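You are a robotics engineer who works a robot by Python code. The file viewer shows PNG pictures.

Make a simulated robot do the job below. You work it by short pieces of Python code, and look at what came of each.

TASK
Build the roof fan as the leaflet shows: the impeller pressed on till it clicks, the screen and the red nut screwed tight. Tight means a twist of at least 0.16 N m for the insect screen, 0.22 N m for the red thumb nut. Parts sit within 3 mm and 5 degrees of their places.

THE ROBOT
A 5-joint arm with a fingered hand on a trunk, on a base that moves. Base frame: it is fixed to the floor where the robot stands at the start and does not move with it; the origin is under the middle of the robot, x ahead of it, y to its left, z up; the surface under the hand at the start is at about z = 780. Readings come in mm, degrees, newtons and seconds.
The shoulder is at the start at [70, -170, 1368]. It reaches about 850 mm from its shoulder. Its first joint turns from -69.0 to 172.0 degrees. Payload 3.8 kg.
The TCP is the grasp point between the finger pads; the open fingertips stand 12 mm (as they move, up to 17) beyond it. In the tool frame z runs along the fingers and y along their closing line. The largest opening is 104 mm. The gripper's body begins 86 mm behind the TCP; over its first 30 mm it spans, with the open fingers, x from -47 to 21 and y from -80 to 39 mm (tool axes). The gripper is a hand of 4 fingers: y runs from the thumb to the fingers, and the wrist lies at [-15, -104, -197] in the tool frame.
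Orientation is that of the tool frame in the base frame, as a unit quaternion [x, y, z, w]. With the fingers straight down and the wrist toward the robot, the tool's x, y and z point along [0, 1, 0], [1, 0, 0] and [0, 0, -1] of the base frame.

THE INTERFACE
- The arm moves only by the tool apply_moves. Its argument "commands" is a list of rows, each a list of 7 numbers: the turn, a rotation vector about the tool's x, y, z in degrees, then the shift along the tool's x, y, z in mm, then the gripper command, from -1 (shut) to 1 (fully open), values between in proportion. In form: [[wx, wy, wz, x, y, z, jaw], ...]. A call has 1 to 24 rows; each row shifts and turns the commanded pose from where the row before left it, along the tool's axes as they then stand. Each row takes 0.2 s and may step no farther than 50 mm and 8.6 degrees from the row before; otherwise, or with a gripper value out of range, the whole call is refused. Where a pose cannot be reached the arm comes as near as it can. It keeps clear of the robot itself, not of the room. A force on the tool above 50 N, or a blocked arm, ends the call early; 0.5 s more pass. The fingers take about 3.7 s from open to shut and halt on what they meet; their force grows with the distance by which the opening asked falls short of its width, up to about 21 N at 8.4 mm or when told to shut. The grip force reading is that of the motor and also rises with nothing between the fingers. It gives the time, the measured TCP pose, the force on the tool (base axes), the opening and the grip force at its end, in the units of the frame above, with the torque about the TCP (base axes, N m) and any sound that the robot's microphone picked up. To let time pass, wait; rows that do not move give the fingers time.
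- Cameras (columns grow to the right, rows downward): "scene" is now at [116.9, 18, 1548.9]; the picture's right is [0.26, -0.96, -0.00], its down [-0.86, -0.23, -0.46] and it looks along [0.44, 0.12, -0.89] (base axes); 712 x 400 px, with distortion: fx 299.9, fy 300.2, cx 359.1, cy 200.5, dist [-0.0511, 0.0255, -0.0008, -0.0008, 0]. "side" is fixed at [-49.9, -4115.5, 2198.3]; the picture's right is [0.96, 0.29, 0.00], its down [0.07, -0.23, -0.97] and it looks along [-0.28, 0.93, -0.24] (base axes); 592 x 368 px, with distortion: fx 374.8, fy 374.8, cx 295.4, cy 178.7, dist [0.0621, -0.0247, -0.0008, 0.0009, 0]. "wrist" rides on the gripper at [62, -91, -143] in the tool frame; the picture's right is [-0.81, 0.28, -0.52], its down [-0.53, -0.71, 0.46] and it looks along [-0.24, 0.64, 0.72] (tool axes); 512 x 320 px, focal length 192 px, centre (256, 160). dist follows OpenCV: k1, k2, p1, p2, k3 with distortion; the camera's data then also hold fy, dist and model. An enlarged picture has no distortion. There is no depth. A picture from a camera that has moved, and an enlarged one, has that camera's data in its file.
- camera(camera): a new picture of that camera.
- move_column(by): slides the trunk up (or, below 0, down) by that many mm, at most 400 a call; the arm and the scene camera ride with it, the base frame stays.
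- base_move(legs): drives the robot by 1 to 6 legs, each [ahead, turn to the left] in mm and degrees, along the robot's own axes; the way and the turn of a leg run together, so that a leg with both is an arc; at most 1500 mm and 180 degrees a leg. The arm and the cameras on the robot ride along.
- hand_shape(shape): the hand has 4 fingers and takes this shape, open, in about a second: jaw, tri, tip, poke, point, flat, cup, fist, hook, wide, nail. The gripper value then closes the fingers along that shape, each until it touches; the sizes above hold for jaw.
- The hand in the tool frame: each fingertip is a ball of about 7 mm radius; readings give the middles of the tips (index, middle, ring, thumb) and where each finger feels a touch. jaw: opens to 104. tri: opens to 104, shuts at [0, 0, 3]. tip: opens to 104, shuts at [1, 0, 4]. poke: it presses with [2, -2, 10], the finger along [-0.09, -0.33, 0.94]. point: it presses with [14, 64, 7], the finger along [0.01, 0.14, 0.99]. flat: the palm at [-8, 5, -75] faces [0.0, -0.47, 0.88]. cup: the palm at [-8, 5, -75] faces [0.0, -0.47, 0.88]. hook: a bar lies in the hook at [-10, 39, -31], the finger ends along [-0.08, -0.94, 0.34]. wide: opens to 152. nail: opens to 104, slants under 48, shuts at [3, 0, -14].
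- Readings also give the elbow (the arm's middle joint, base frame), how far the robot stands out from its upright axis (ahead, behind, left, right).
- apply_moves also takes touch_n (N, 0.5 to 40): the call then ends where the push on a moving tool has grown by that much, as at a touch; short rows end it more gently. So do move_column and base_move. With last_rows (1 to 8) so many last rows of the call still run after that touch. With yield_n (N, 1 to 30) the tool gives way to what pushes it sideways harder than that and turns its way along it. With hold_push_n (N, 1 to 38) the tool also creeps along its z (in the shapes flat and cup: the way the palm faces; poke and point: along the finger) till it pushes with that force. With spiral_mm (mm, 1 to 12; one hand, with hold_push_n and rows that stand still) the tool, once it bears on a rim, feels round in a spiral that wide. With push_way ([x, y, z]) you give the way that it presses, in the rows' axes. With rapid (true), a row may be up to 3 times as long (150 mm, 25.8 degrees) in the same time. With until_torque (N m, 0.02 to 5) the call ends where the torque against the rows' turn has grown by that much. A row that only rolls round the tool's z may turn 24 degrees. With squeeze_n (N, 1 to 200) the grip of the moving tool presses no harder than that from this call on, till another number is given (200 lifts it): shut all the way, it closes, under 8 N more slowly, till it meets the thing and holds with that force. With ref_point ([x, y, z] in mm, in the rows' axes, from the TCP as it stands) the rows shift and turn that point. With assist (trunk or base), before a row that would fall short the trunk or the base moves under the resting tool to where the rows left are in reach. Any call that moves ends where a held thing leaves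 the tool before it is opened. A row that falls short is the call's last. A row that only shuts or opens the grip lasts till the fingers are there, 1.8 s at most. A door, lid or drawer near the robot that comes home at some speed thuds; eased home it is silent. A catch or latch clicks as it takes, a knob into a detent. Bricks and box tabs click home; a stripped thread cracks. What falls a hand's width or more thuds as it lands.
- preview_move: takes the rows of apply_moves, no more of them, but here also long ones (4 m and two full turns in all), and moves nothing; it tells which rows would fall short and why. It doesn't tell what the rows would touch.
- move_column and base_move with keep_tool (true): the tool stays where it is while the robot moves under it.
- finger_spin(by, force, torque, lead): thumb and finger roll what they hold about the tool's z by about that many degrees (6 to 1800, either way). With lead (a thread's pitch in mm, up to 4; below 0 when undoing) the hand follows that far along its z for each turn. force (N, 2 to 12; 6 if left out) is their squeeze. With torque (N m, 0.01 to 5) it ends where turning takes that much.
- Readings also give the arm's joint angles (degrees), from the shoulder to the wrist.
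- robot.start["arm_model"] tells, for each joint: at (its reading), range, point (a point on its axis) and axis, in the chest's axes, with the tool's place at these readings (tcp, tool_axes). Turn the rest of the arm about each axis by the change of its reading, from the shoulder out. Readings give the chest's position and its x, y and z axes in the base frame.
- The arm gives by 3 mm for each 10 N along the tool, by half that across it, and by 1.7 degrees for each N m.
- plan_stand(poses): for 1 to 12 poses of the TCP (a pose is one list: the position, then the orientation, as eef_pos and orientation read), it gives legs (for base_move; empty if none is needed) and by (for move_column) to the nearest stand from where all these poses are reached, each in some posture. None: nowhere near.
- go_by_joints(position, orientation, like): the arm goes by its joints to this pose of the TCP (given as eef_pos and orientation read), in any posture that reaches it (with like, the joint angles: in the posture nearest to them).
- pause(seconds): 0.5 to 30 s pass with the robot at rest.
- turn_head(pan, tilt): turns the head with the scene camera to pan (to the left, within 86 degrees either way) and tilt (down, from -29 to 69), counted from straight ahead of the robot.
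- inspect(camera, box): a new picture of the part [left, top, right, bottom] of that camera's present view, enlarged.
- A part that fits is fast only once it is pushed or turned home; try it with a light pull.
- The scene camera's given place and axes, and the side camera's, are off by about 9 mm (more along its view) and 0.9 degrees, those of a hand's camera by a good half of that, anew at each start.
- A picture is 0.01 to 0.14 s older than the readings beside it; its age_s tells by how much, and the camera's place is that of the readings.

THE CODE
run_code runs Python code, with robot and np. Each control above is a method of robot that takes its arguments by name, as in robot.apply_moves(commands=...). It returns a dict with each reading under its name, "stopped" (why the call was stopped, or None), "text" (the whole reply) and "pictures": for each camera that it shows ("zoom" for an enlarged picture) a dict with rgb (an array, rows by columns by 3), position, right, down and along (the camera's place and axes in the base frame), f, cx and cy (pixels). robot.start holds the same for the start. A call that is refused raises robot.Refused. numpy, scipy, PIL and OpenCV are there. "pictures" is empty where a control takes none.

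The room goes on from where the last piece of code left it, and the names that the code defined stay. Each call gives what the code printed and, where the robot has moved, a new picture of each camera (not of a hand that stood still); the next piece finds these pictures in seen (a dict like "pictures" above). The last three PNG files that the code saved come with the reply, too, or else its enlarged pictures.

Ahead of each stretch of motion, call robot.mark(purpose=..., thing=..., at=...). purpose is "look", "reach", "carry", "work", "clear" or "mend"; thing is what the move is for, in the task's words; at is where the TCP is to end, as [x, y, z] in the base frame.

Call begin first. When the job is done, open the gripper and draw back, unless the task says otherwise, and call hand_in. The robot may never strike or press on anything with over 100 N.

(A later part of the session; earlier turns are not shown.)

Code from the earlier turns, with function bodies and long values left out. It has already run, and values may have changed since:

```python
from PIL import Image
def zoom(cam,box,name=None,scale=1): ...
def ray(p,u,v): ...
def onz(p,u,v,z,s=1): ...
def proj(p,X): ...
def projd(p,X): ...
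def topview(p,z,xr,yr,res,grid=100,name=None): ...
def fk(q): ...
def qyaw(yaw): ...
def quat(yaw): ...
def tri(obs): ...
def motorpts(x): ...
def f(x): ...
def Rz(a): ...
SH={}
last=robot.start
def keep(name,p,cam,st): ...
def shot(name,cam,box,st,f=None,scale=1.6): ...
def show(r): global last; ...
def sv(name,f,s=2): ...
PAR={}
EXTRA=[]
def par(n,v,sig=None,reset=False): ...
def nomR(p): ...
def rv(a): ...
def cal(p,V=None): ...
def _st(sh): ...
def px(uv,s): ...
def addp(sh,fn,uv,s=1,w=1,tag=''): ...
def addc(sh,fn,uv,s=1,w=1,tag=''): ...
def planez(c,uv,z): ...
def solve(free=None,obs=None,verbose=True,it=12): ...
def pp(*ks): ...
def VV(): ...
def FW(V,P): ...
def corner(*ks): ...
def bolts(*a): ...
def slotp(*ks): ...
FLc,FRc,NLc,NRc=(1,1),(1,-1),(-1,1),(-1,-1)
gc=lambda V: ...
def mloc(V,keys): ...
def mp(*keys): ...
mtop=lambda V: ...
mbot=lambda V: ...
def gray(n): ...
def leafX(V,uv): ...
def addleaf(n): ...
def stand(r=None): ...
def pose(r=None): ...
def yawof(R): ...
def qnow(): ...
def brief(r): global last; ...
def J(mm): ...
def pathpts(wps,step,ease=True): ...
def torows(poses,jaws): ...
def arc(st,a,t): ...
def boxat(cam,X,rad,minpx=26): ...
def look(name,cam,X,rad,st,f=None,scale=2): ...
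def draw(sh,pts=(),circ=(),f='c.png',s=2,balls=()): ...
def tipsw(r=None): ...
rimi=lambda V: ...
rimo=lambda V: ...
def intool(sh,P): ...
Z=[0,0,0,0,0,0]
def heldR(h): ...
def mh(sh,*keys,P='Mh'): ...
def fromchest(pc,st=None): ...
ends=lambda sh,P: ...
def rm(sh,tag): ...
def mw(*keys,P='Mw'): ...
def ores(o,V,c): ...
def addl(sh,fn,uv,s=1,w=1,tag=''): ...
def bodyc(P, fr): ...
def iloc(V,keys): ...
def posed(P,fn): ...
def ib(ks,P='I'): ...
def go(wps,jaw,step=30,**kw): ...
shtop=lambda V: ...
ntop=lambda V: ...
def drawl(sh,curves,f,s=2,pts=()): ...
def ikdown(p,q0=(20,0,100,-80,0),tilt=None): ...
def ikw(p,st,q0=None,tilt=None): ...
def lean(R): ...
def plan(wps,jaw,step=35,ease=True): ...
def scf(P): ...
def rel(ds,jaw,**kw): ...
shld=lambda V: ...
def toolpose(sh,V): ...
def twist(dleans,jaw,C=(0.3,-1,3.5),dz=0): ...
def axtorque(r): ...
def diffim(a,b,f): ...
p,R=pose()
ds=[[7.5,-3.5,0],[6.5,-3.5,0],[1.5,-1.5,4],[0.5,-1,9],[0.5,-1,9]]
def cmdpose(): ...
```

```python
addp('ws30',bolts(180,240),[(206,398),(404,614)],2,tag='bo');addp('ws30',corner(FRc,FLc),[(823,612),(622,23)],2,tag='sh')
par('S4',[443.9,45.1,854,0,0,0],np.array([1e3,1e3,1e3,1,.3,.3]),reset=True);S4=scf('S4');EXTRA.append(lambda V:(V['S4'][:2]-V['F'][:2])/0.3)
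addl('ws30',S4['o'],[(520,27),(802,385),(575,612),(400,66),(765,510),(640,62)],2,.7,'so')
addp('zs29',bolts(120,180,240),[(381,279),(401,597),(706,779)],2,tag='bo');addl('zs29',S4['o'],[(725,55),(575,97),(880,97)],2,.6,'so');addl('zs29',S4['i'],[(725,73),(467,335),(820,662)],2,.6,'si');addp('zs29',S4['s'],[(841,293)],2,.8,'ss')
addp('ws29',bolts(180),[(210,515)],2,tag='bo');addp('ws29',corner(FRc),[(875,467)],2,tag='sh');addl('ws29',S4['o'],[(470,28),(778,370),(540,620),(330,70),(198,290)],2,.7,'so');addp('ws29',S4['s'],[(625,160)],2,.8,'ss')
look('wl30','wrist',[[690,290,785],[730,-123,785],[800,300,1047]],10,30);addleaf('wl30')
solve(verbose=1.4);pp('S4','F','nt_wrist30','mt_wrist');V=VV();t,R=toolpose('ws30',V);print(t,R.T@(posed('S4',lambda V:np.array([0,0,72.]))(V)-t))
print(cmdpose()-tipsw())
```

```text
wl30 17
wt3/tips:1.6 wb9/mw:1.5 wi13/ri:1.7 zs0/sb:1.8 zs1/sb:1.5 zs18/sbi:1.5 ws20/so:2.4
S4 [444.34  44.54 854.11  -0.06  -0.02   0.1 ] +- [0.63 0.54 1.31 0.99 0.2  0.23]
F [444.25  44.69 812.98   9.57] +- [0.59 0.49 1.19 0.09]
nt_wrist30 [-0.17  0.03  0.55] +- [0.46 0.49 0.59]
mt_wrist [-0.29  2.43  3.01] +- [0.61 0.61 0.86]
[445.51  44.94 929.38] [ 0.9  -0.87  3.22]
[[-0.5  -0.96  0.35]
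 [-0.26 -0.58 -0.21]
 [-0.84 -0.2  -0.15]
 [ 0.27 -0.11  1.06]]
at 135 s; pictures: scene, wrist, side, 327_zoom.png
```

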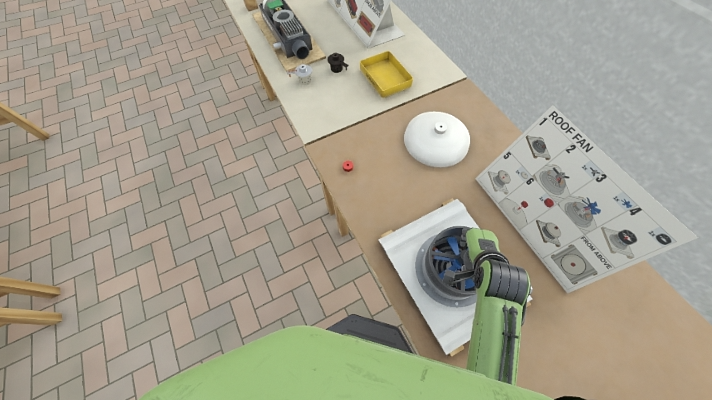

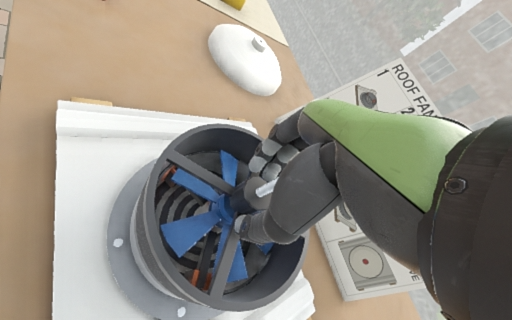

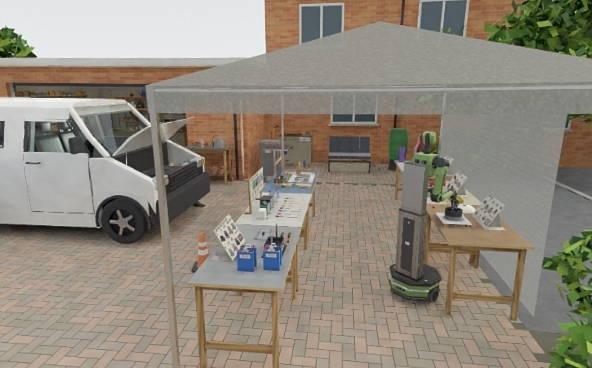

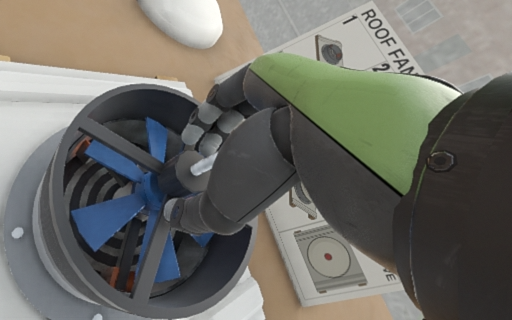

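```python
def tighten(rows,target,sq,mingap,openmm,first=3,per=2):
    log=[]
    r=robot.apply_moves(commands=[Z+[-1],Z+[-1]],squeeze_n=sq);log.append(r);i=0
    ok=lambda r: np.hypot(*r['contact_force'][:2])<10 and r['finger_gap']>mingap and not r['stopped']
    while i<len(rows) and ok(r) and axtorque(r)<target:
        n=first if i==0 else per
        r=robot.apply_moves(commands=rows[i:i+n]);log.append(r);i+=n
    if ok(r): r=robot.apply_moves(commands=[Z+[-1]]);log.append(r)
    log.append(robot.apply_moves(commands=[Z+[J(openmm)]]))
    for r in log: brief(r);print('   >>> axis torque %.3f'%axtorque(r))
    return log
rows=twist([0.7]*15,-1,C=(0.6,-0.7,3.5));print(robot.preview_move(commands=rows)['text'])
robot.mark(purpose='work',thing='insect screen',at=[444.5,45,929.5])
lg=tighten(rows,0.23,14,19,48)
shot('zs31','scene',[415,220,500,305],31,'b.png',2);shot('s31','side',[446,202,468,221],31,'a.png',2);diffim('s30','s31','c.png')
```

```text
every row is in reach
fingertips at the last pose, as now bent (base frame): [[461.0, 72.0, 927.0], [474.0, 59.0, 926.0], [463.0, 16.0, 982.0], [424.0, 24.0, 927.0]]
t 137.7 pos [445.5  45.1 929.3] yaw 59.27 tilt [ 2.86 -1.26] F [2.2, 0.6, 1.7] M [0.0, -0.01, -0.09] gap 24.1 grip 14.0 q [-17.3   0.8 114.2 -59.3  -3.9] stand [  93.4  -185.2    56.02 1455.2 ]
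    mean force: [0.52, 0.34, 0.31]
    fingertips: [[9.5, 16.0, 3.7], [-8.7, 16.0, 4.4], [-25.4, -5.7, -66.1], [-0.1, -21.5, 2.5]]
    touch: [[7.9, 11.8, 4.6], [-7.2, 12.4, 3.6], -, [0.1, -16.5, 3.1]]
    joints allow a turn about the tool's z of: [0.0, 0.0]
   >>> axis torque -0.090
t 138.6 pos [445.4  45.2 929.4] yaw 56.28 tilt [ 0.81 -0.49] F [2.1, 2.1, -0.4] M [0.03, -0.04, 0.04] gap 24.0 grip 14.3 q [-17.2   1.2 114.2 -60.1   0.1] stand [  93.3  -184.7    56.03 1455.1 ]
    fingertips: [[9.5, 16.0, 3.7], [-9.0, 17.7, 4.0], [-25.4, -5.7, -66.1], [-0.8, -21.9, 2.8]]
    touch: [[7.3, 11.8, 4.3], [-5.3, 12.6, 5.0], -, [-0.4, -16.8, 2.7]]
    joints allow a turn about the tool's z of: [0.0, 0.0]
   >>> axis torque 0.041
t 139.3 pos [445.3  45.1 929.4] yaw 54.25 tilt [-0.08  0.51] F [0.7, 3.0, 0.4] M [-0.01, -0.05, 0.05] gap 24.0 grip 14.5 q [-17.4   1.4 114.2 -59.5   2.7] stand [  93.2  -184.8    56.02 1455.2 ]
    fingertips: [[9.5, 16.0, 3.7], [-7.8, 18.0, 4.4], [-25.4, -5.7, -66.1], [-0.8, -21.9, 2.8]]
    touch: [[7.4, 11.7, 3.3], [-5.9, 13.1, 3.7], -, [-2.1, -16.3, 3.0]]
    joints allow a turn about the tool's z of: [0.0, 0.0]
   >>> axis torque 0.053
t 140.0 pos [445.2  45.1 929.4] yaw 52.08 tilt [-1.44  1.1 ] F [1.5, 2.2, 0.2] M [0.03, -0.04, 0.1] gap 23.5 grip 13.9 q [-17.4   1.6 114.2 -59.8   5.6] stand [  93.3  -184.8    56.02 1455.2 ]
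    fingertips: [[9.5, 16.0, 3.7], [-7.8, 18.0, 4.4], [-25.4, -5.7, -66.1], [-0.6, -22.1, 2.4]]
    touch: [[7.3, 12.3, 3.3], [-6.5, 12.9, 3.4], -, [-2.1, -17.3, 1.9]]
    joints allow a turn about the tool's z of: [0.0, 0.0]
   >>> axis torque 0.101
t 140.8 pos [444.3  45.5 929.5] yaw 49.98 tilt [-2.45  1.99] F [3.1, 2.8, 0.0] M [0.04, -0.05, 0.14] gap 23.9 grip 14.1 q [-17.7   1.8 114.4 -59.5   8.2] stand [  93.4  -186.     56.02 1454.9 ]
    fingertips: [[9.5, 16.0, 3.7], [-9.0, 17.6, 3.3], [-25.4, -5.7, -66.1], [-1.4, -21.4, 1.4]]
    touch: [[6.5, 12.2, 3.8], [-6.1, 13.4, 3.9], -, [-1.5, -16.0, 2.9]]
    joints allow a turn about the tool's z of: [0.0, 0.0]
   >>> axis torque 0.138
t 141.5 pos [444.5  45.5 929.4] yaw 48.01 tilt [-3.19  3.19] F [1.2, 0.8, -1.0] M [0.0, -0.05, 0.19] gap 23.9 grip 14.1 q [-17.9   2.  114.3 -59.   10.7] stand [  93.8  -185.3    56.02 1455.1 ]
    fingertips: [[9.5, 16.0, 3.7], [-9.0, 17.6, 3.3], [-25.4, -5.7, -66.1], [-1.1, -21.6, 2.4]]
    touch: [[7.4, 11.9, 4.5], [-7.4, 12.9, 2.3], -, [-1.9, -17.0, 2.2]]
    joints allow a turn about the tool's z of: [0.0, 0.0]
   >>> axis torque 0.189
t 142.2 pos [444.4  45.6 929.3] yaw 46.27 tilt [-4.24  4.17] F [1.0, 3.0, 0.1] M [-0.01, -0.02, 0.2] gap 24.0 grip 13.7 q [-18.1   2.2 114.2 -58.6  13.2] stand [  93.6  -185.7    56.02 1455.1 ]
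    fingertips: [[9.5, 16.0, 3.7], [-9.0, 17.6, 3.3], [-25.4, -5.7, -66.1], [-1.7, -21.2, 2.3]]
    touch: [[6.6, 11.7, 3.8], [-6.8, 12.3, 4.5], -, [-1.1, -16.9, 2.3]]
    joints allow a turn about the tool's z of: [0.0, 0.0]
   >>> axis torque 0.200
t 143.1 pos [444.2  45.8 929.2] yaw 44.00 tilt [-5.    5.48] F [1.6, 2.2, 0.2] M [-0.02, -0.06, 0.3] gap 24.2 grip 14.1 q [-18.4   2.4 114.2 -58.   15.9] stand [  93.7  -185.3    56.02 1455.1 ]
    fingertips: [[9.5, 16.0, 3.7], [-9.0, 17.6, 3.3], [-25.4, -5.7, -66.1], [-1.7, -21.2, 2.3]]
    touch: [[6.9, 11.9, 3.5], [-6.8, 12.1, 3.8], -, [-1.0, -15.8, 1.9]]
    joints allow a turn about the tool's z of: [0.0, 0.0]
   >>> axis torque 0.298
t 143.4 pos [444.1  45.9 929.2] yaw 44.20 tilt [-4.91  5.43] F [1.5, 2.8, -0.9] M [-0.05, -0.08, 0.3] gap 24.8 grip 13.9 q [-18.4   2.4 114.2 -58.   15.8] stand [  93.7  -185.2    56.03 1455.1 ]
    mean force: [1.1, 2.44, -0.04]
    fingertips: [[8.1, 15.5, 3.1], [-9.0, 17.6, 3.3], [-25.4, -5.7, -66.1], [0.1, -21.6, 2.3]]
    touch: [[5.9, 12.0, 2.6], [-6.8, 12.6, 3.8], -, [-0.5, -16.7, 2.0]]
    joints allow a turn about the tool's z of: [0.0, 0.0]
   >>> axis torque 0.298
t 144.8 pos [444.7  43.7 929.1] yaw 43.74 tilt [-5.1   5.53] F [0.0, -0.5, 0.4] M [0.02, -0.02, -0.01] gap 48.5 grip 0.0 q [-18.5   2.7 114.2 -58.   16.5] stand [  93.3  -185.8    56.01 1455.1 ]
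    mean force: [0.23, 1.04, 0.15]
    fingertips: [[8.7, 31.0, 3.9], [-9.0, 31.1, 3.7], [-25.0, -7.5, -56.5], [0.2, -32.2, 1.8]]
    joints allow a turn about the tool's z of: [0.0, 0.0]
   >>> axis torque -0.009
at 145 s; pictures: scene, wrist, side, b.png, a.png, c.png
```

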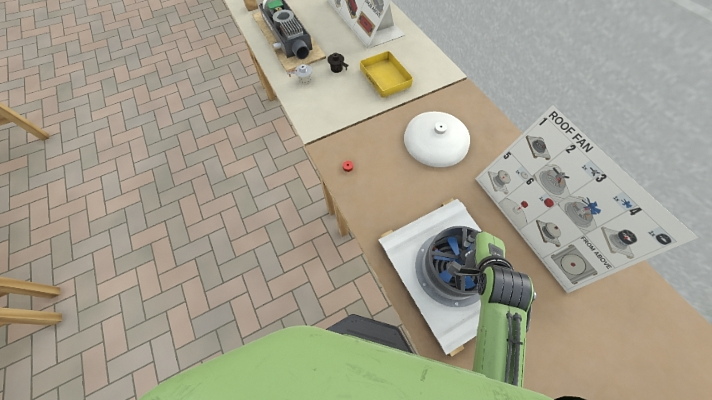

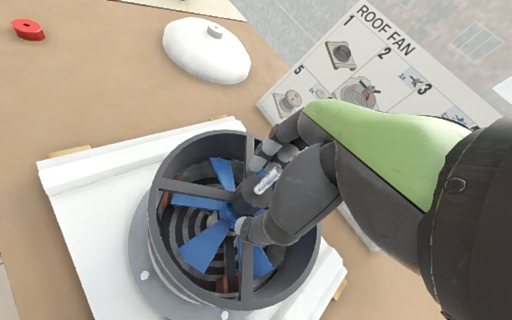

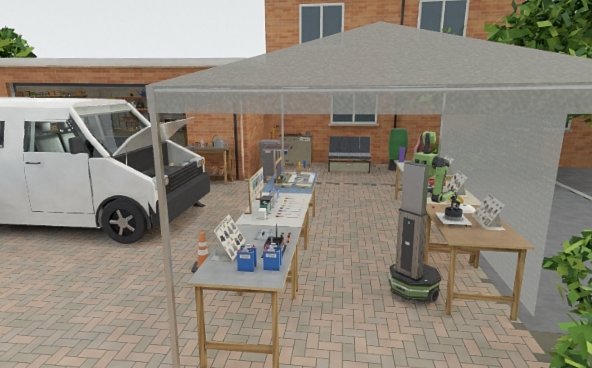

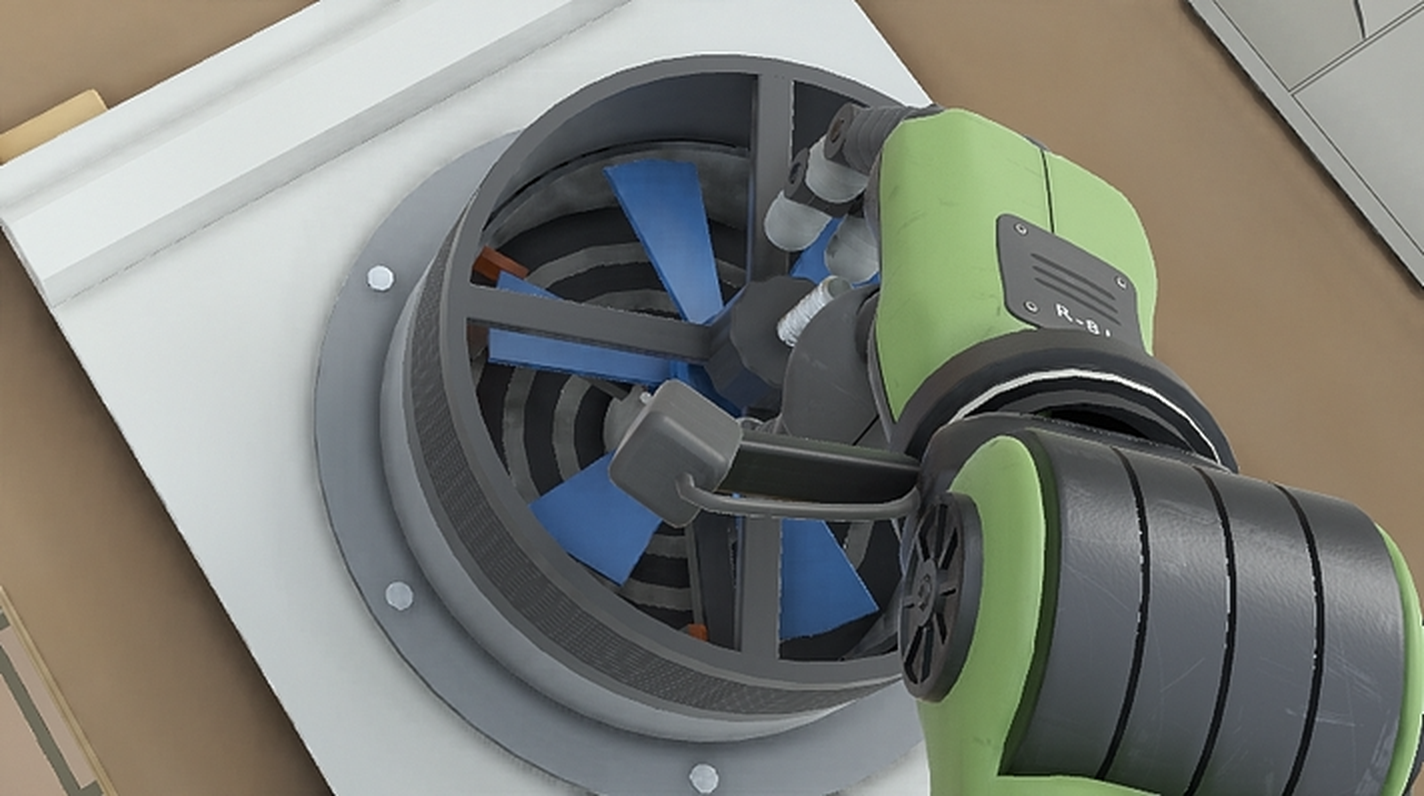

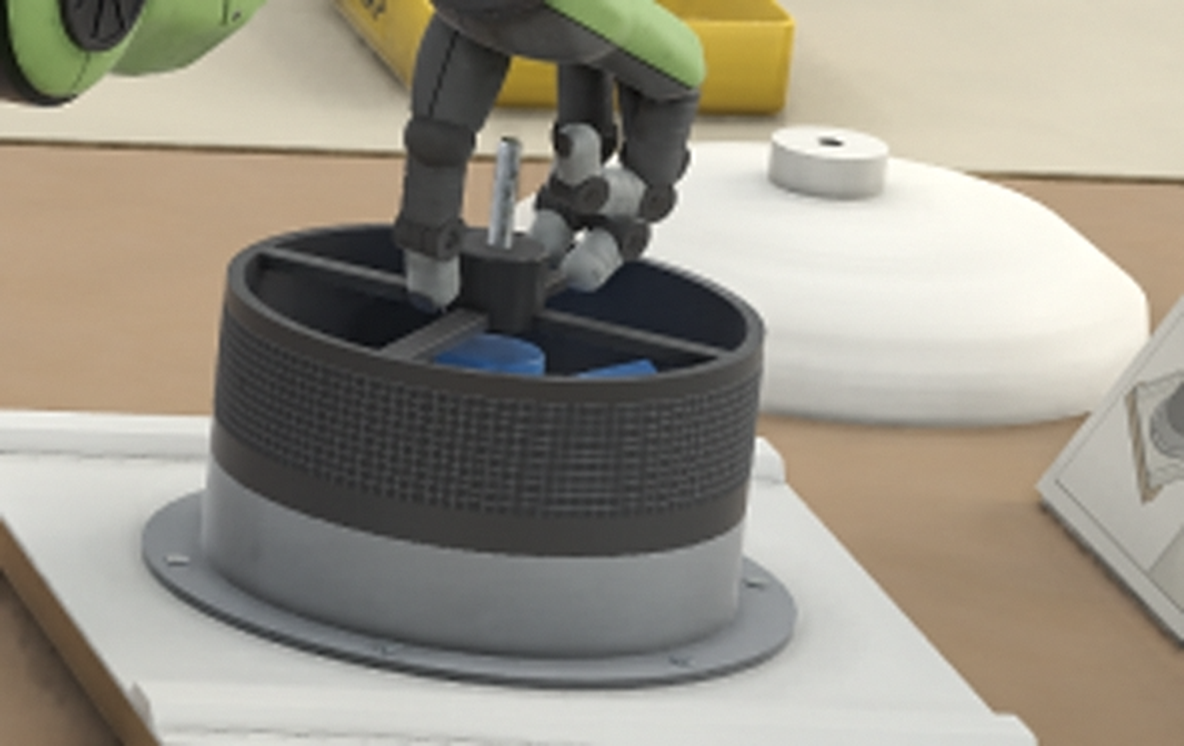

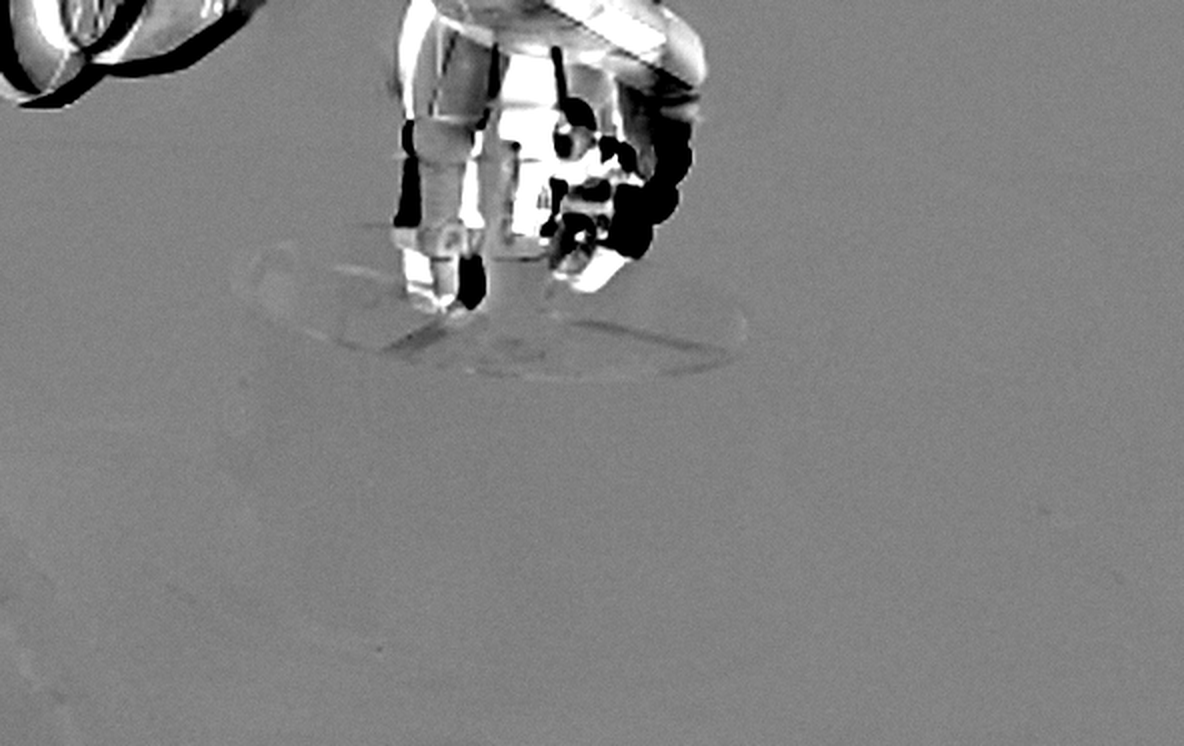

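```python
par('H',[605,490,781,0,0,0],np.array([1e3,1e3,1e3,1,.1,.1]));par('hood',[115,18,72,55]);EXTRA.append(lambda V:(V['H'][2]-V['tz'])/0.3)
def hdf(P): return dict(r=bodyc(P,lambda V:(V['hood'][0],0)),t=bodyc(P,lambda V:(V['hood'][1],V['hood'][2])),b=bodyc(P,lambda V:(V['hood'][1],V['hood'][3])),c=posed(P,lambda V:np.array([[0,0,V['hood'][2]]])))
Hd=hdf('H')
addp('zh0',Hd['c'],[(526,204)],1.6,1,'h');addp('zh6',Hd['c'],[(429,107.3)],1,1,'h');addp('wh6',Hd['c'],[(318.3,98.2)],1,1,'h')
addl('zh6',Hd['t'],[(388,105),(470,111),(430,77.5),(428,138.5)],1,.6,'ht');addl('zh6',Hd['b'],[(425,161),(381,127),(450,154)],1,.5,'hb');addl('zh6',Hd['r'],[(420,384.5),(176,205),(624,210),(260,332),(560,334)],1,.6,'hr')
addl('wh6',Hd['b'],[(325,145),(279,108),(297,134)],1,.5,'hb');addl('wh6',Hd['r'],[(95,118),(200,268),(125,190)],1,.4,'hr')
addl('zh0',Hd['r'],[(550,580),(267,335),(881,295)],1.6,.6,'hr');addl('zh0',Hd['b'],[(528,277),(594,228)],1.6,.5,'hb')
solve(verbose=1.4);pp('H','hood','N','tz','F','S4','scr');V=VV()
drawl('zh11',Hd.values(),'a.png');drawl('wh10',Hd.values(),'b.png')
Hp=[*V['H'][:2],V['H'][2]+V['hood'][2]-4]
st=stand()
for a_,t_,cz in ((150,8,1368),(200,8,1368),(200,10,1400),(250,10,1455),(280,12,1455),(300,14,1455)):
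    s2=arc((*st[:3],cz),a_,t_);a=ikw(Hp,s2,tilt=0);print(a_,t_,np.array(s2),a[0],round(a[1],1),round(a[2],1),a[3][0],a[4])
```

```text
wt3/tips:1.5 wb9/mw:1.5 wi10/ib:1.6 wi13/ri:1.7 zs0/sb:1.7 zs1/sb:1.6 ws20/so:2.3 zh6/hr:4.0 wh6/hr:1.5 zh0/hr:2.7
H [608.51 484.81 781.09   0.09   0.03  -0.03] +- [1.34 1.26 1.1  1.   0.1  0.1 ]
hood [117.91  20.31  67.59  52.23] +- [0.58 0.42 0.79 1.07]
N [274.13 471.98 794.82] +- [1.11 1.34 1.58]
tz [780.96] +- [1.06]
F [444.36  44.64 812.5    9.58] +- [0.59 0.49 1.18 0.09]
S4 [444.44  44.51 854.18  -0.05  -0.04   0.09] +- [0.63 0.53 1.31 0.99 0.2  0.23]
scr [ 84.81  79.47  60.76  15.57  79.56 117.25  85.43] +- [0.24 0.24 0.87 0.24 1.03 0.91 0.56]
150 8 [ 168.21  -55.98   64.01 1368.  ] [ 37.27   0.34  43.67 -43.94   0.46] 0.0 63.4 [ 453.44  137.87 1115.82] [ 679.03 -158.85 -523.32]
200 8 [ 193.18  -12.71   64.01 1368.  ] [ 25.22   0.08  64.39 -52.6    0.13] 0.0 63.9 [ 451.72  129.93 1073.52] [ 629.2  -155.36 -523.32]
200 10 [ 190.1   -11.07   66.01 1400.  ] [ 24.98   2.2   58.18 -46.21   3.32] 0.0 62.4 [ 454.42  134.18 1105.03] [ 623.15 -180.7  -555.32]
250 10 [ 214.29   32.61   66.01 1455.  ] [ 17.63   1.85  58.06 -38.73   2.93] 0.0 63.1 [ 460.84  142.98 1140.63] [ 573.4  -176.35 -610.32]
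280 12 [ 224.45   61.01   68.01 1455.  ] [ 10.26   3.92  68.27 -41.72   6.43] 0.0 62.2 [ 462.84  136.79 1127.02] [ 536.76 -197.47 -610.32]
300 14 [ 229.09   80.87   70.01 1455.  ] [  5.25   6.18  74.35 -43.07  10.28] 0.0 61.2 [ 467.28  133.02 1121.63] [ 509.29 -218.51 -610.32]
at 145 s; pictures: a.png, b.png
```

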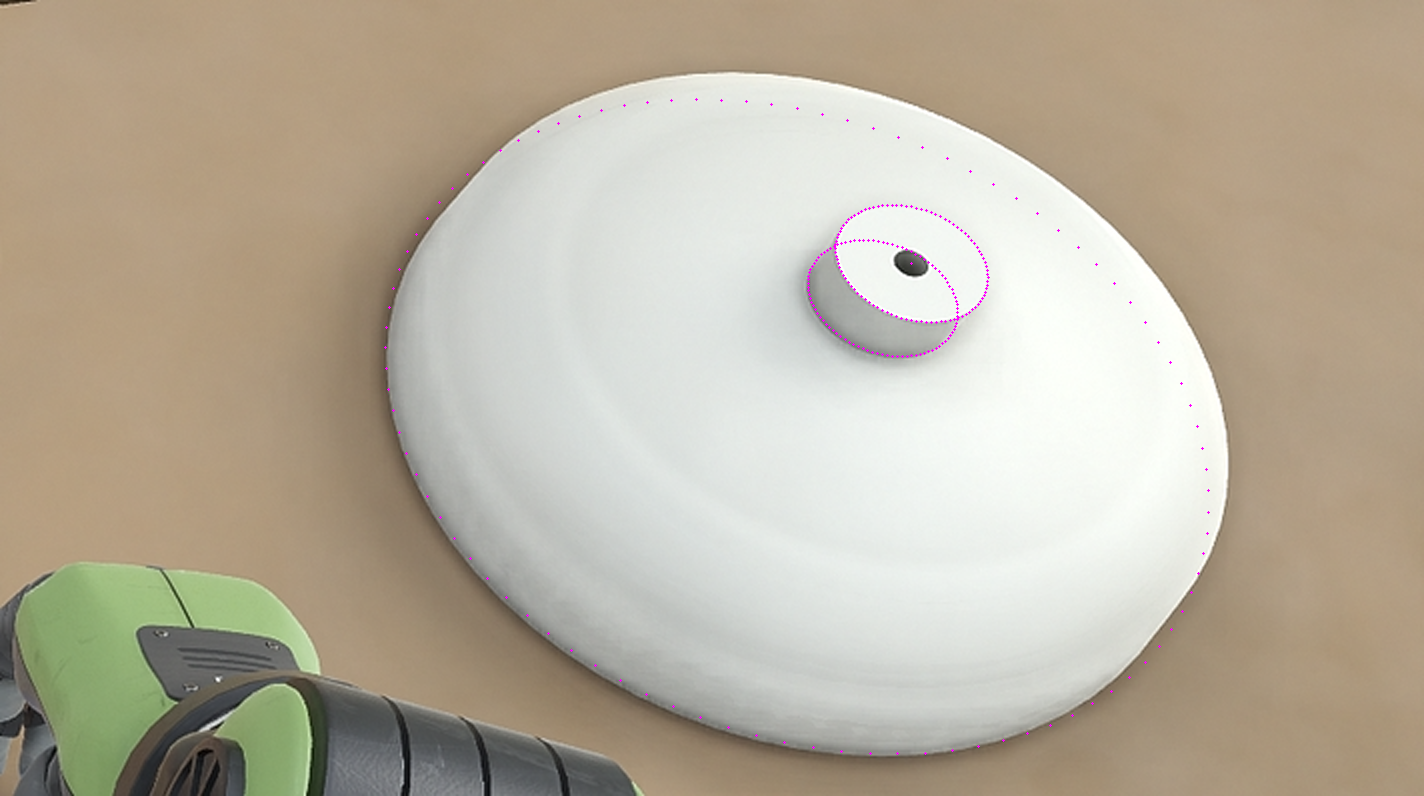

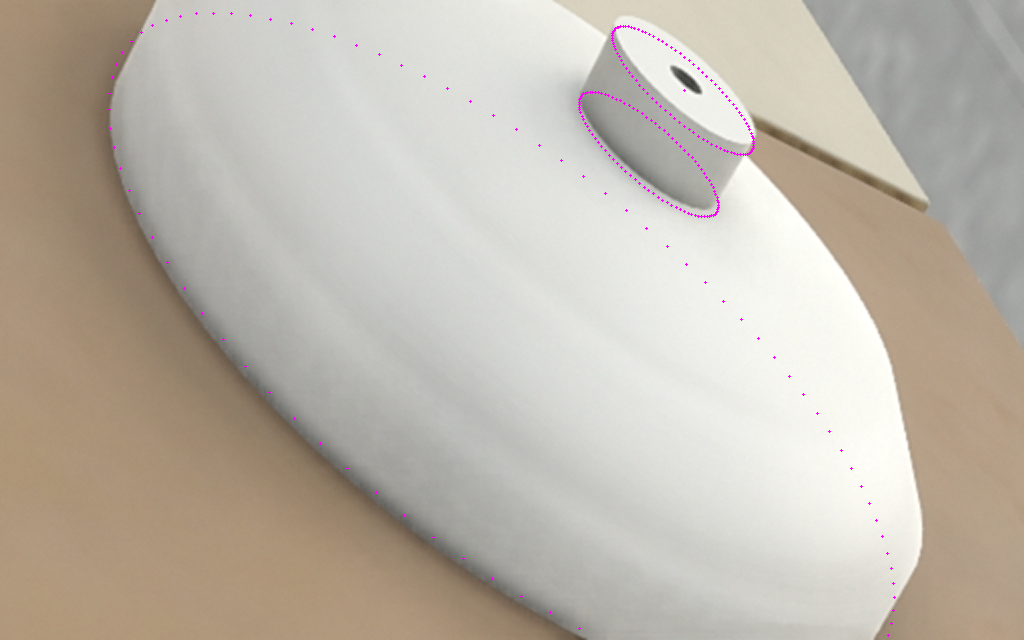

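```python
for s_ in ('zh6','wh6','zh0'): rm(s_,'hr')
rm('wi13','ri');rm('ws20','so');rm('wi10','ib')
addl('zh6',Hd['r'],[(420,384.5)],1,.6,'hr');addl('zh0',Hd['r'],[(550,580)],1.6,.6,'hr');addl('zh11',Hd['r'],[(890,756),(386,370)],2,.6,'hr');addl('wh10',Hd['r'],[(111,125)],2,.5,'hr')
addp('wh10',Hd['c'],[(686,80)],2,1,'h');addp('zh11',Hd['c'],[(911,263)],2,1,'h');addl('wh10',Hd['b'],[(706,210),(581,98)],2,.5,'hb')
solve(verbose=1.2);pp('H','hood','N','tz','F','S4','mt_wrist','mr_wrist');V=VV()
c=cal('zsheet3');print('table edge',planez(c,px([(0,272),(730,790)],2),781))
print(leafX(V,np.array([(121,347),(114,21.)])))
TILT=0.
p=pose()[0]
robot.mark(purpose='clear',thing='insect screen',at=[p[0],p[1],1000])
go([[p[0],p[1],1002]],J(58),20)
robot.mark(purpose='reach',thing='hood',at=[*V['H'][:2],847])
brief(robot.base_move(legs=[[150,8]]))
go([[*V['H'][:2],985]],J(58),34)
look('wh32','wrist',[V['H'][:3]+[0,0,30]],125,32)
brief(robot.move_column(by=-105))
look('wh33','wrist',[V['H'][:3]+[0,0,20]],125,33,'a.png');look('wk33','wrist',[V['H'][:3]+[0,0,60]],35,33,'b.png');look('zh33','scene',[V['H'][:3]+[0,0,30]],130,33,'c.png');
```

```text
wt3/tips:1.6 wb9/mw:1.5 zs0/sb:1.7 zs1/si:1.4 zs1/sb:1.6 zs18/sbi:1.4
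H [606.04 481.87 780.56  -0.02   0.    -0.  ] +- [1.4  1.34 1.14 1.   0.1  0.1 ]
hood [115.26  20.07  71.86  56.1 ] +- [1.06 0.42 1.29 1.42]
N [274.19 471.78 795.48] +- [1.11 1.35 1.62]
tz [780.56] +- [1.1]
F [444.25  44.71 812.9    9.57] +- [0.6  0.49 1.2  0.09]
S4 [444.34  44.57 854.28  -0.06  -0.02   0.09] +- [0.64 0.54 1.32 0.99 0.2  0.23]
mt_wrist [-0.31  2.39  3.03] +- [0.61 0.61 0.87]
mr_wrist [-0.1   0.54 -0.06] +- [0.08 0.08 0.08]
table edge [[191.6  401.8  781.  ]
 [274.74 -96.14 781.  ]]
[[ 657.28  292.63  785.48]
 [ 805.7   318.53 1046.1 ]]
t 146.2 pos [ 444.2   43.3 1003. ] yaw 54.36 tilt [ 0.07 -0.14] F [-0.6, -0.2, 0.5] M [0.0, 0.04, -0.01] gap 55.9 grip 0.0 q [-15.6   1.6 127.9 -75.3   2.5] stand [  93.5  -186.4    56.02 1455.3 ]
    fingertips: [[9.3, 36.3, 4.1], [-8.6, 36.1, 3.7], [-25.1, -6.5, -54.3], [-1.9, -37.0, 2.4]]
    joints allow a turn about the tool's z of: [0.0, 0.0]
t 147.7 pos [ 483.3  219.  1003.3] yaw 62.34 tilt [-0.11  0.03] F [-0.4, -0.7, 0.5] M [0.02, -0.02, 0.01] gap 55.9 grip 0.1 q [-15.5   1.6 127.9 -75.5   2.6] stand [ 168.8   -57.1    64.07 1454.6 ]
    fingertips: [[9.3, 36.3, 4.1], [-8.6, 36.1, 3.7], [-25.1, -6.5, -54.3], [-1.9, -37.0, 2.4]]
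t 150.5 pos [607.  484.7 984.7] yaw 63.51 tilt [0. 0.] F [0.0, -0.4, 0.3] M [0.04, -0.01, -0.03] gap 55.9 grip 0.0 q [ 34.5   0.3  59.3 -56.8   0.4] stand [ 169.    -53.6    64.06 1455.5 ]
    fingertips: [[9.3, 36.3, 4.1], [-8.6, 36.1, 3.7], [-25.1, -6.5, -54.3], [-1.9, -37.0, 2.4]]
    joints allow a turn about the tool's z of: [0.0, 0.0]
t 152.3 pos [606.6 484.1 878.8] yaw 63.51 tilt [0.03 0.11] F [-0.1, -0.6, 0.0] M [0.01, 0.02, 0.01] gap 55.9 grip 0.0 q [ 34.4   0.3  59.2 -56.7   0.4] stand [ 169.    -54.8    64.06 1351.1 ]
    fingertips: [[9.3, 36.3, 4.1], [-8.6, 36.1, 3.7], [-25.1, -6.5, -54.3], [-1.9, -37.0, 2.4]]
at 152 s; pictures: scene, wrist, side, a.png, b.png, c.png
```

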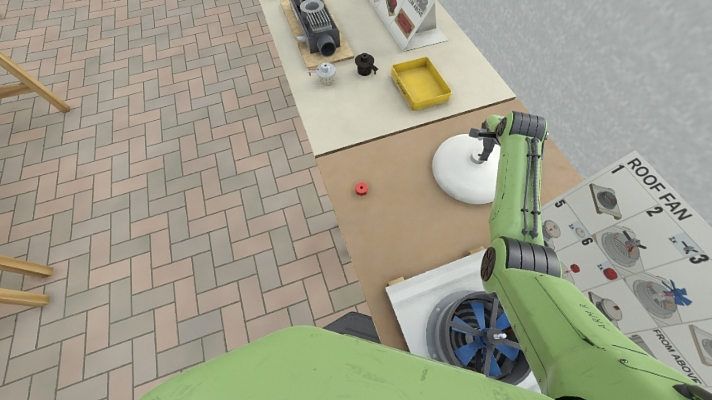

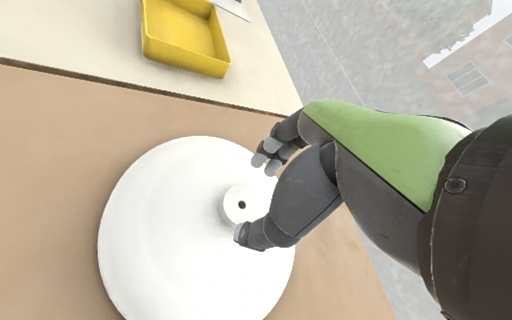

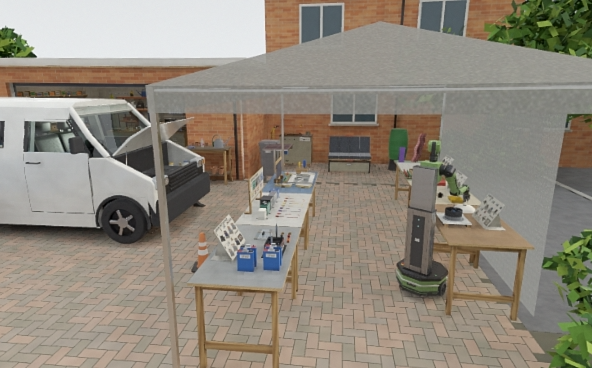

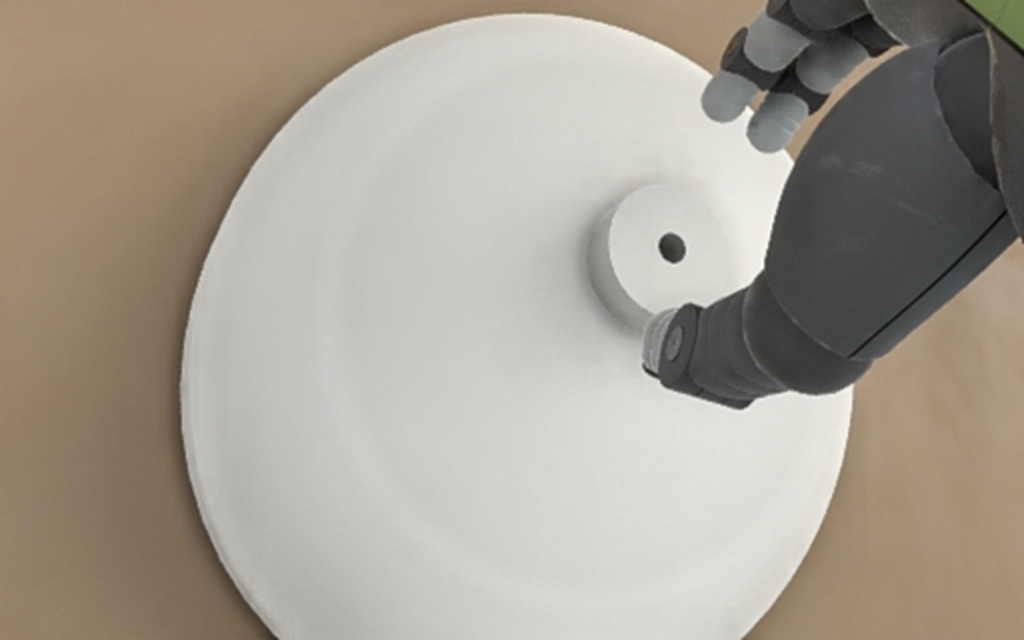

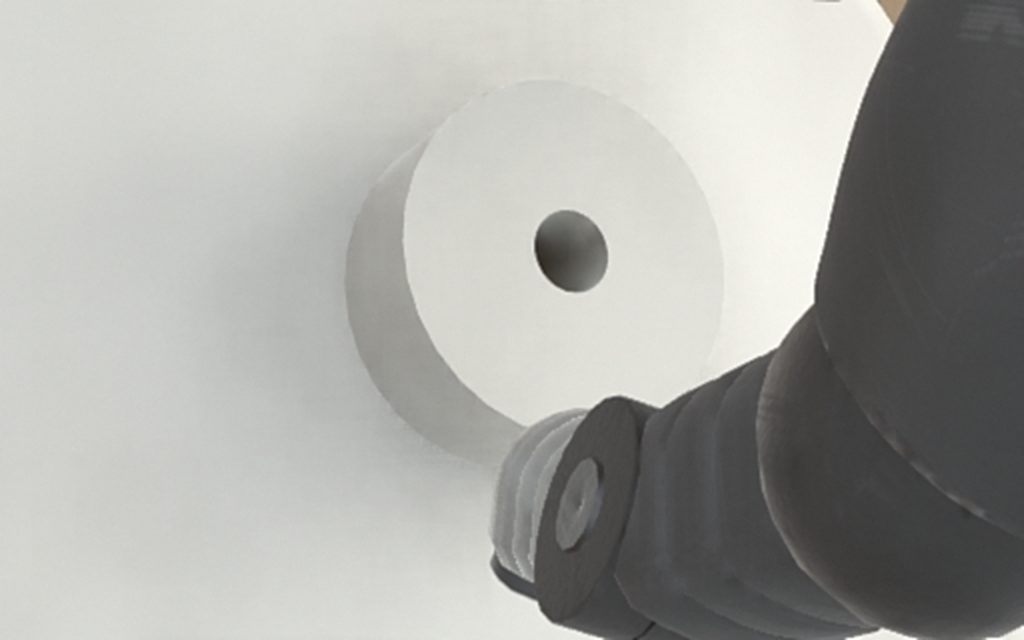

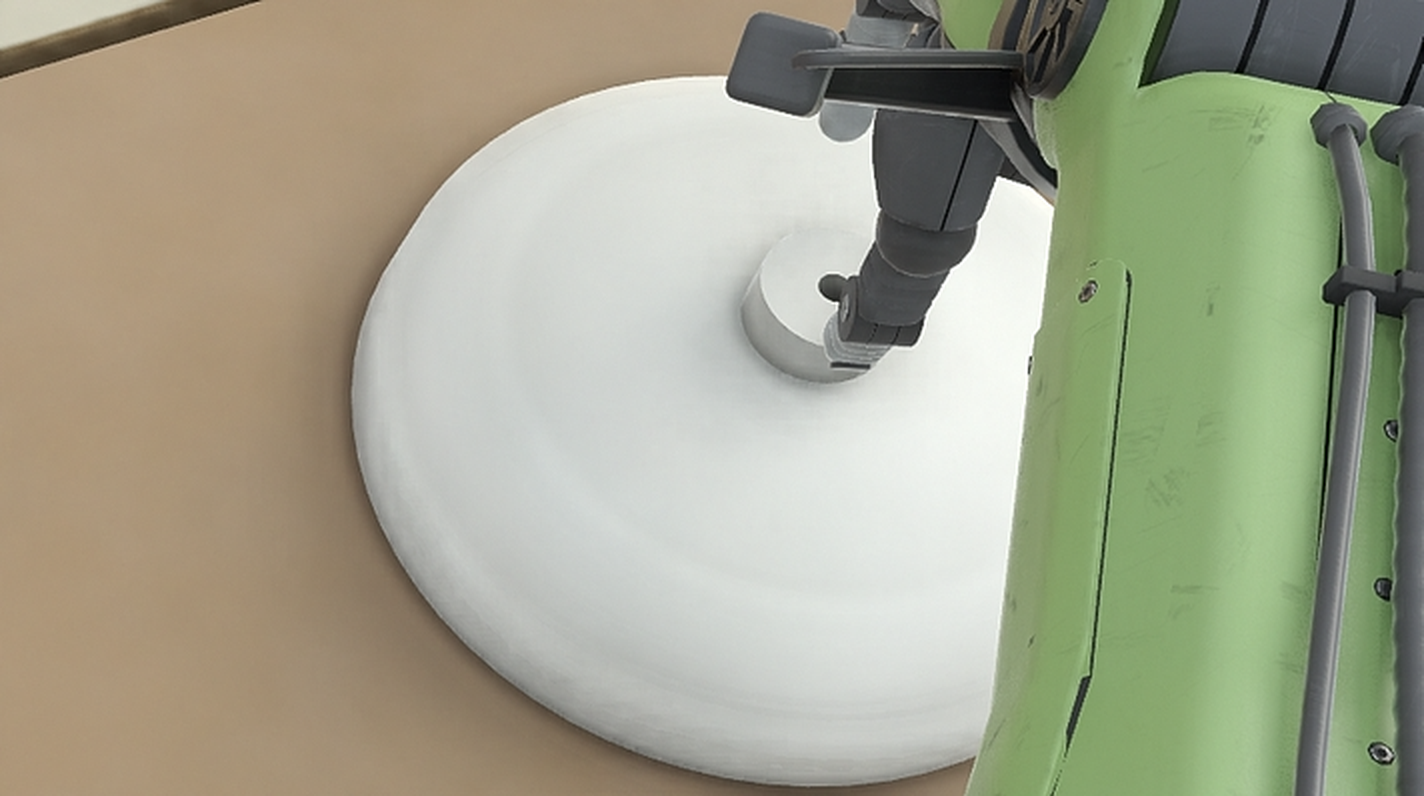

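```python
addp('wk33',Hd['c'],[(571,251)],2,1,'h');addl('wk33',Hd['t'],[(403,240),(545,79),(724,280),(450,368),(432,138)],2,.5,'ht');addl('wk33',Hd['b'],[(345,280),(380,390)],2,.5,'hb')
addl('wh33',Hd['r'],[(180,395),(215,545)],2,.5,'hr');addl('zh33',Hd['r'],[(351,400),(830,787),(500,675)],2,.5,'hr');addl('zh33',Hd['b'],[(825,383),(741,315)],2,.5,'hb')
par('hsk',[113,15]);hsk=lambda P:bodyc(P,lambda V:tuple(V['hsk']))
addl('wh33',hsk('H'),[(525,13),(853,405),(800,565),(400,41),(650,39)],2,.5,'hs')
look('zn33','scene',[V['N']],35,33,'a.png')
solve(verbose=1.4);pp('H','hood','hsk','nt_wrist33');V=VV();t,R=toolpose('wk33',V);print(t,V['H'][:3]+[0,0,V['hood'][2]]-t)
print('hole r',np.linalg.norm(planez(cal('wk33'),px([(534,246),(608,256),(568,210),(575,292)],2),V['H'][2]+V['hood'][2])[:,:2]-V['H'][:2],axis=1))
print(cmdpose()-tipsw())
```

```text
wt3/tips:1.7 wb9/mw:1.5 zs0/sb:1.8 zs1/si:1.4 zs1/sb:1.6 zs18/sbi:1.4
H [605.95 481.94 780.48  -0.02   0.01   0.  ] +- [1.15 1.01 1.09 0.99 0.1  0.1 ]
hood [115.18  20.05  71.9   56.1 ] +- [0.8  0.23 1.11 1.17]
hsk [111.91  23.76] +- [3.11 5.06]
nt_wrist33 [ 0.05 -0.08  0.12] +- [0.64 0.64 0.67]
[606.92 484.17 878.85] [ -0.97  -2.24 -26.47]
hole r [4.6  4.66 4.61 4.61]
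[[ 0.53 -0.75 -0.77]
 [ 0.6  -0.58 -1.17]
 [ 0.86  0.02 -0.08]
 [ 0.2  -0.14 -0.33]]
at 152 s; pictures: scene, wrist, side, a.png
```

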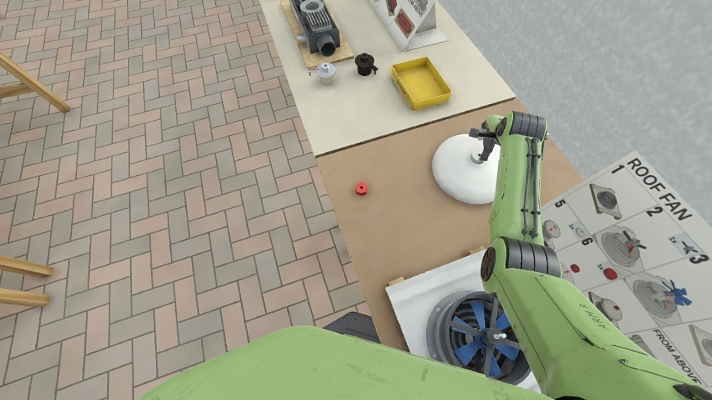

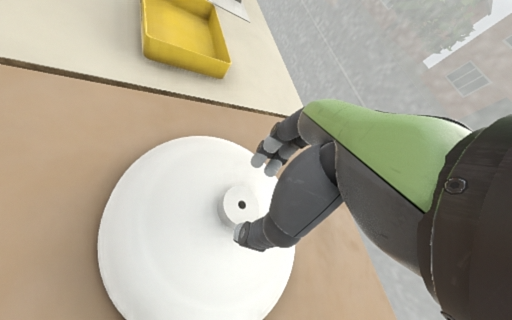

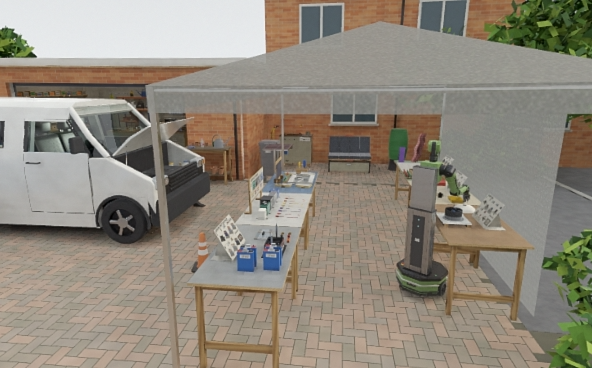

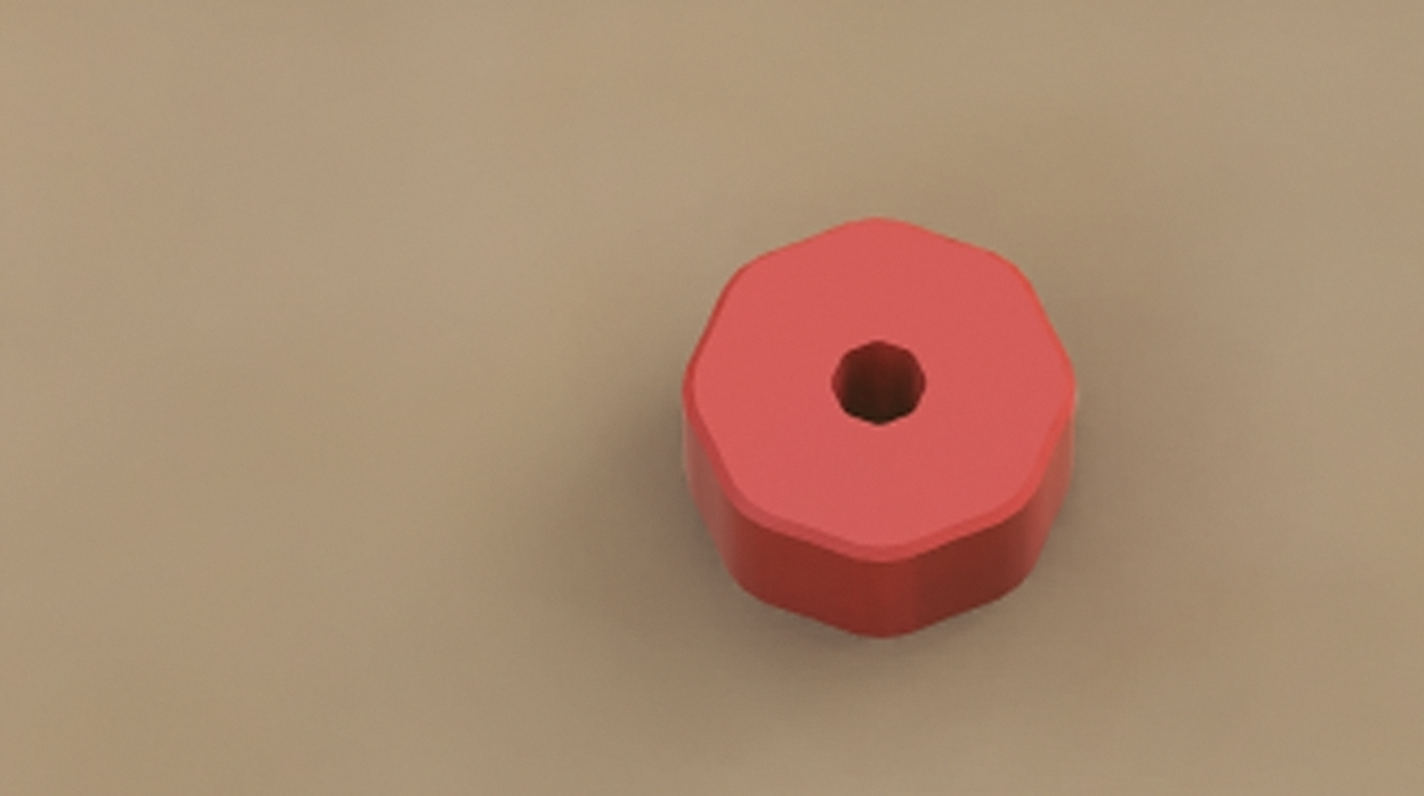

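```python
p=pose()[0];d=np.array([-0.8,-1.9,-29.6])
robot.mark(purpose='reach',thing='hood',at=list(p+d))
go([p+[d[0],d[1],-15],p+d],J(54),12)
brief(robot.apply_moves(commands=[Z+[-1],Z+[-1]],squeeze_n=15))
if 28<last['finger_gap']<42:
    robot.mark(purpose='carry',thing='hood',at=[444.3,44.7,955])
    brief(robot.move_column(by=115))
    look('wh34','wrist',[pose()[0]-[0,0,50]],125,34,'a.png');shot('s34','side',boxat('side',pose()[0]-[0,0,30],150),34,'c.png',2)
```

```text
t 153.5 pos [606.1 480.8 848.3] yaw 63.51 tilt [0.03 0.11] F [-1.0, 0.2, -0.8] M [-0.01, 0.01, -0.02] gap 54.0 grip 0.0 q [ 34.3   0.3  53.5 -50.8   0.4] stand [ 169.2   -54.6    64.06 1351.1 ]
    fingertips: [[8.7, 33.9, 3.7], [-9.2, 33.5, 4.1], [-25.1, -6.5, -54.3], [-0.4, -35.0, 1.8]]
    joints allow a turn about the tool's z of: [0.0, 0.0]
t 155.6 pos [606.1 480.7 848.2] yaw 63.51 tilt [0.03 0.11] F [0.6, -0.7, -0.2] M [0.01, -0.02, 0.01] gap 31.6 grip 14.7 q [ 34.2   0.3  53.6 -50.8   0.4] stand [ 169.3   -54.6    64.06 1351.1 ]
    mean force: [0.08, -0.04, 0.0]
    fingertips: [[8.6, 20.2, 3.5], [-8.9, 21.6, 4.4], [-25.3, -7.3, -63.5], [0.7, -24.1, 3.3]]
    touch: [[8.4, 17.5, 3.8], [-6.1, 17.2, 4.4], -, [0.5, -20.6, 3.2]]
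    joints allow a turn about the tool's z of: [0.0, 0.0]
t 157.6 pos [606.7 481.3 962.7] yaw 63.51 tilt [0. 0.] F [-0.3, 0.2, -2.5] M [-0.01, 0.0, 0.05] gap 31.6 grip 15.2 q [ 34.4   0.3  53.3 -50.6   0.4] stand [ 169.4   -53.1    64.06 1466.  ]
    fingertips: [[8.6, 20.2, 3.5], [-8.9, 21.6, 4.4], [-24.7, -4.3, -66.6], [0.7, -24.1, 3.3]]
    touch: [[7.4, 16.9, 3.9], [-5.6, 16.4, 3.5], -, [1.0, -18.9, 4.0]]
at 158 s; pictures: scene, wrist, side, a.png, c.png
```

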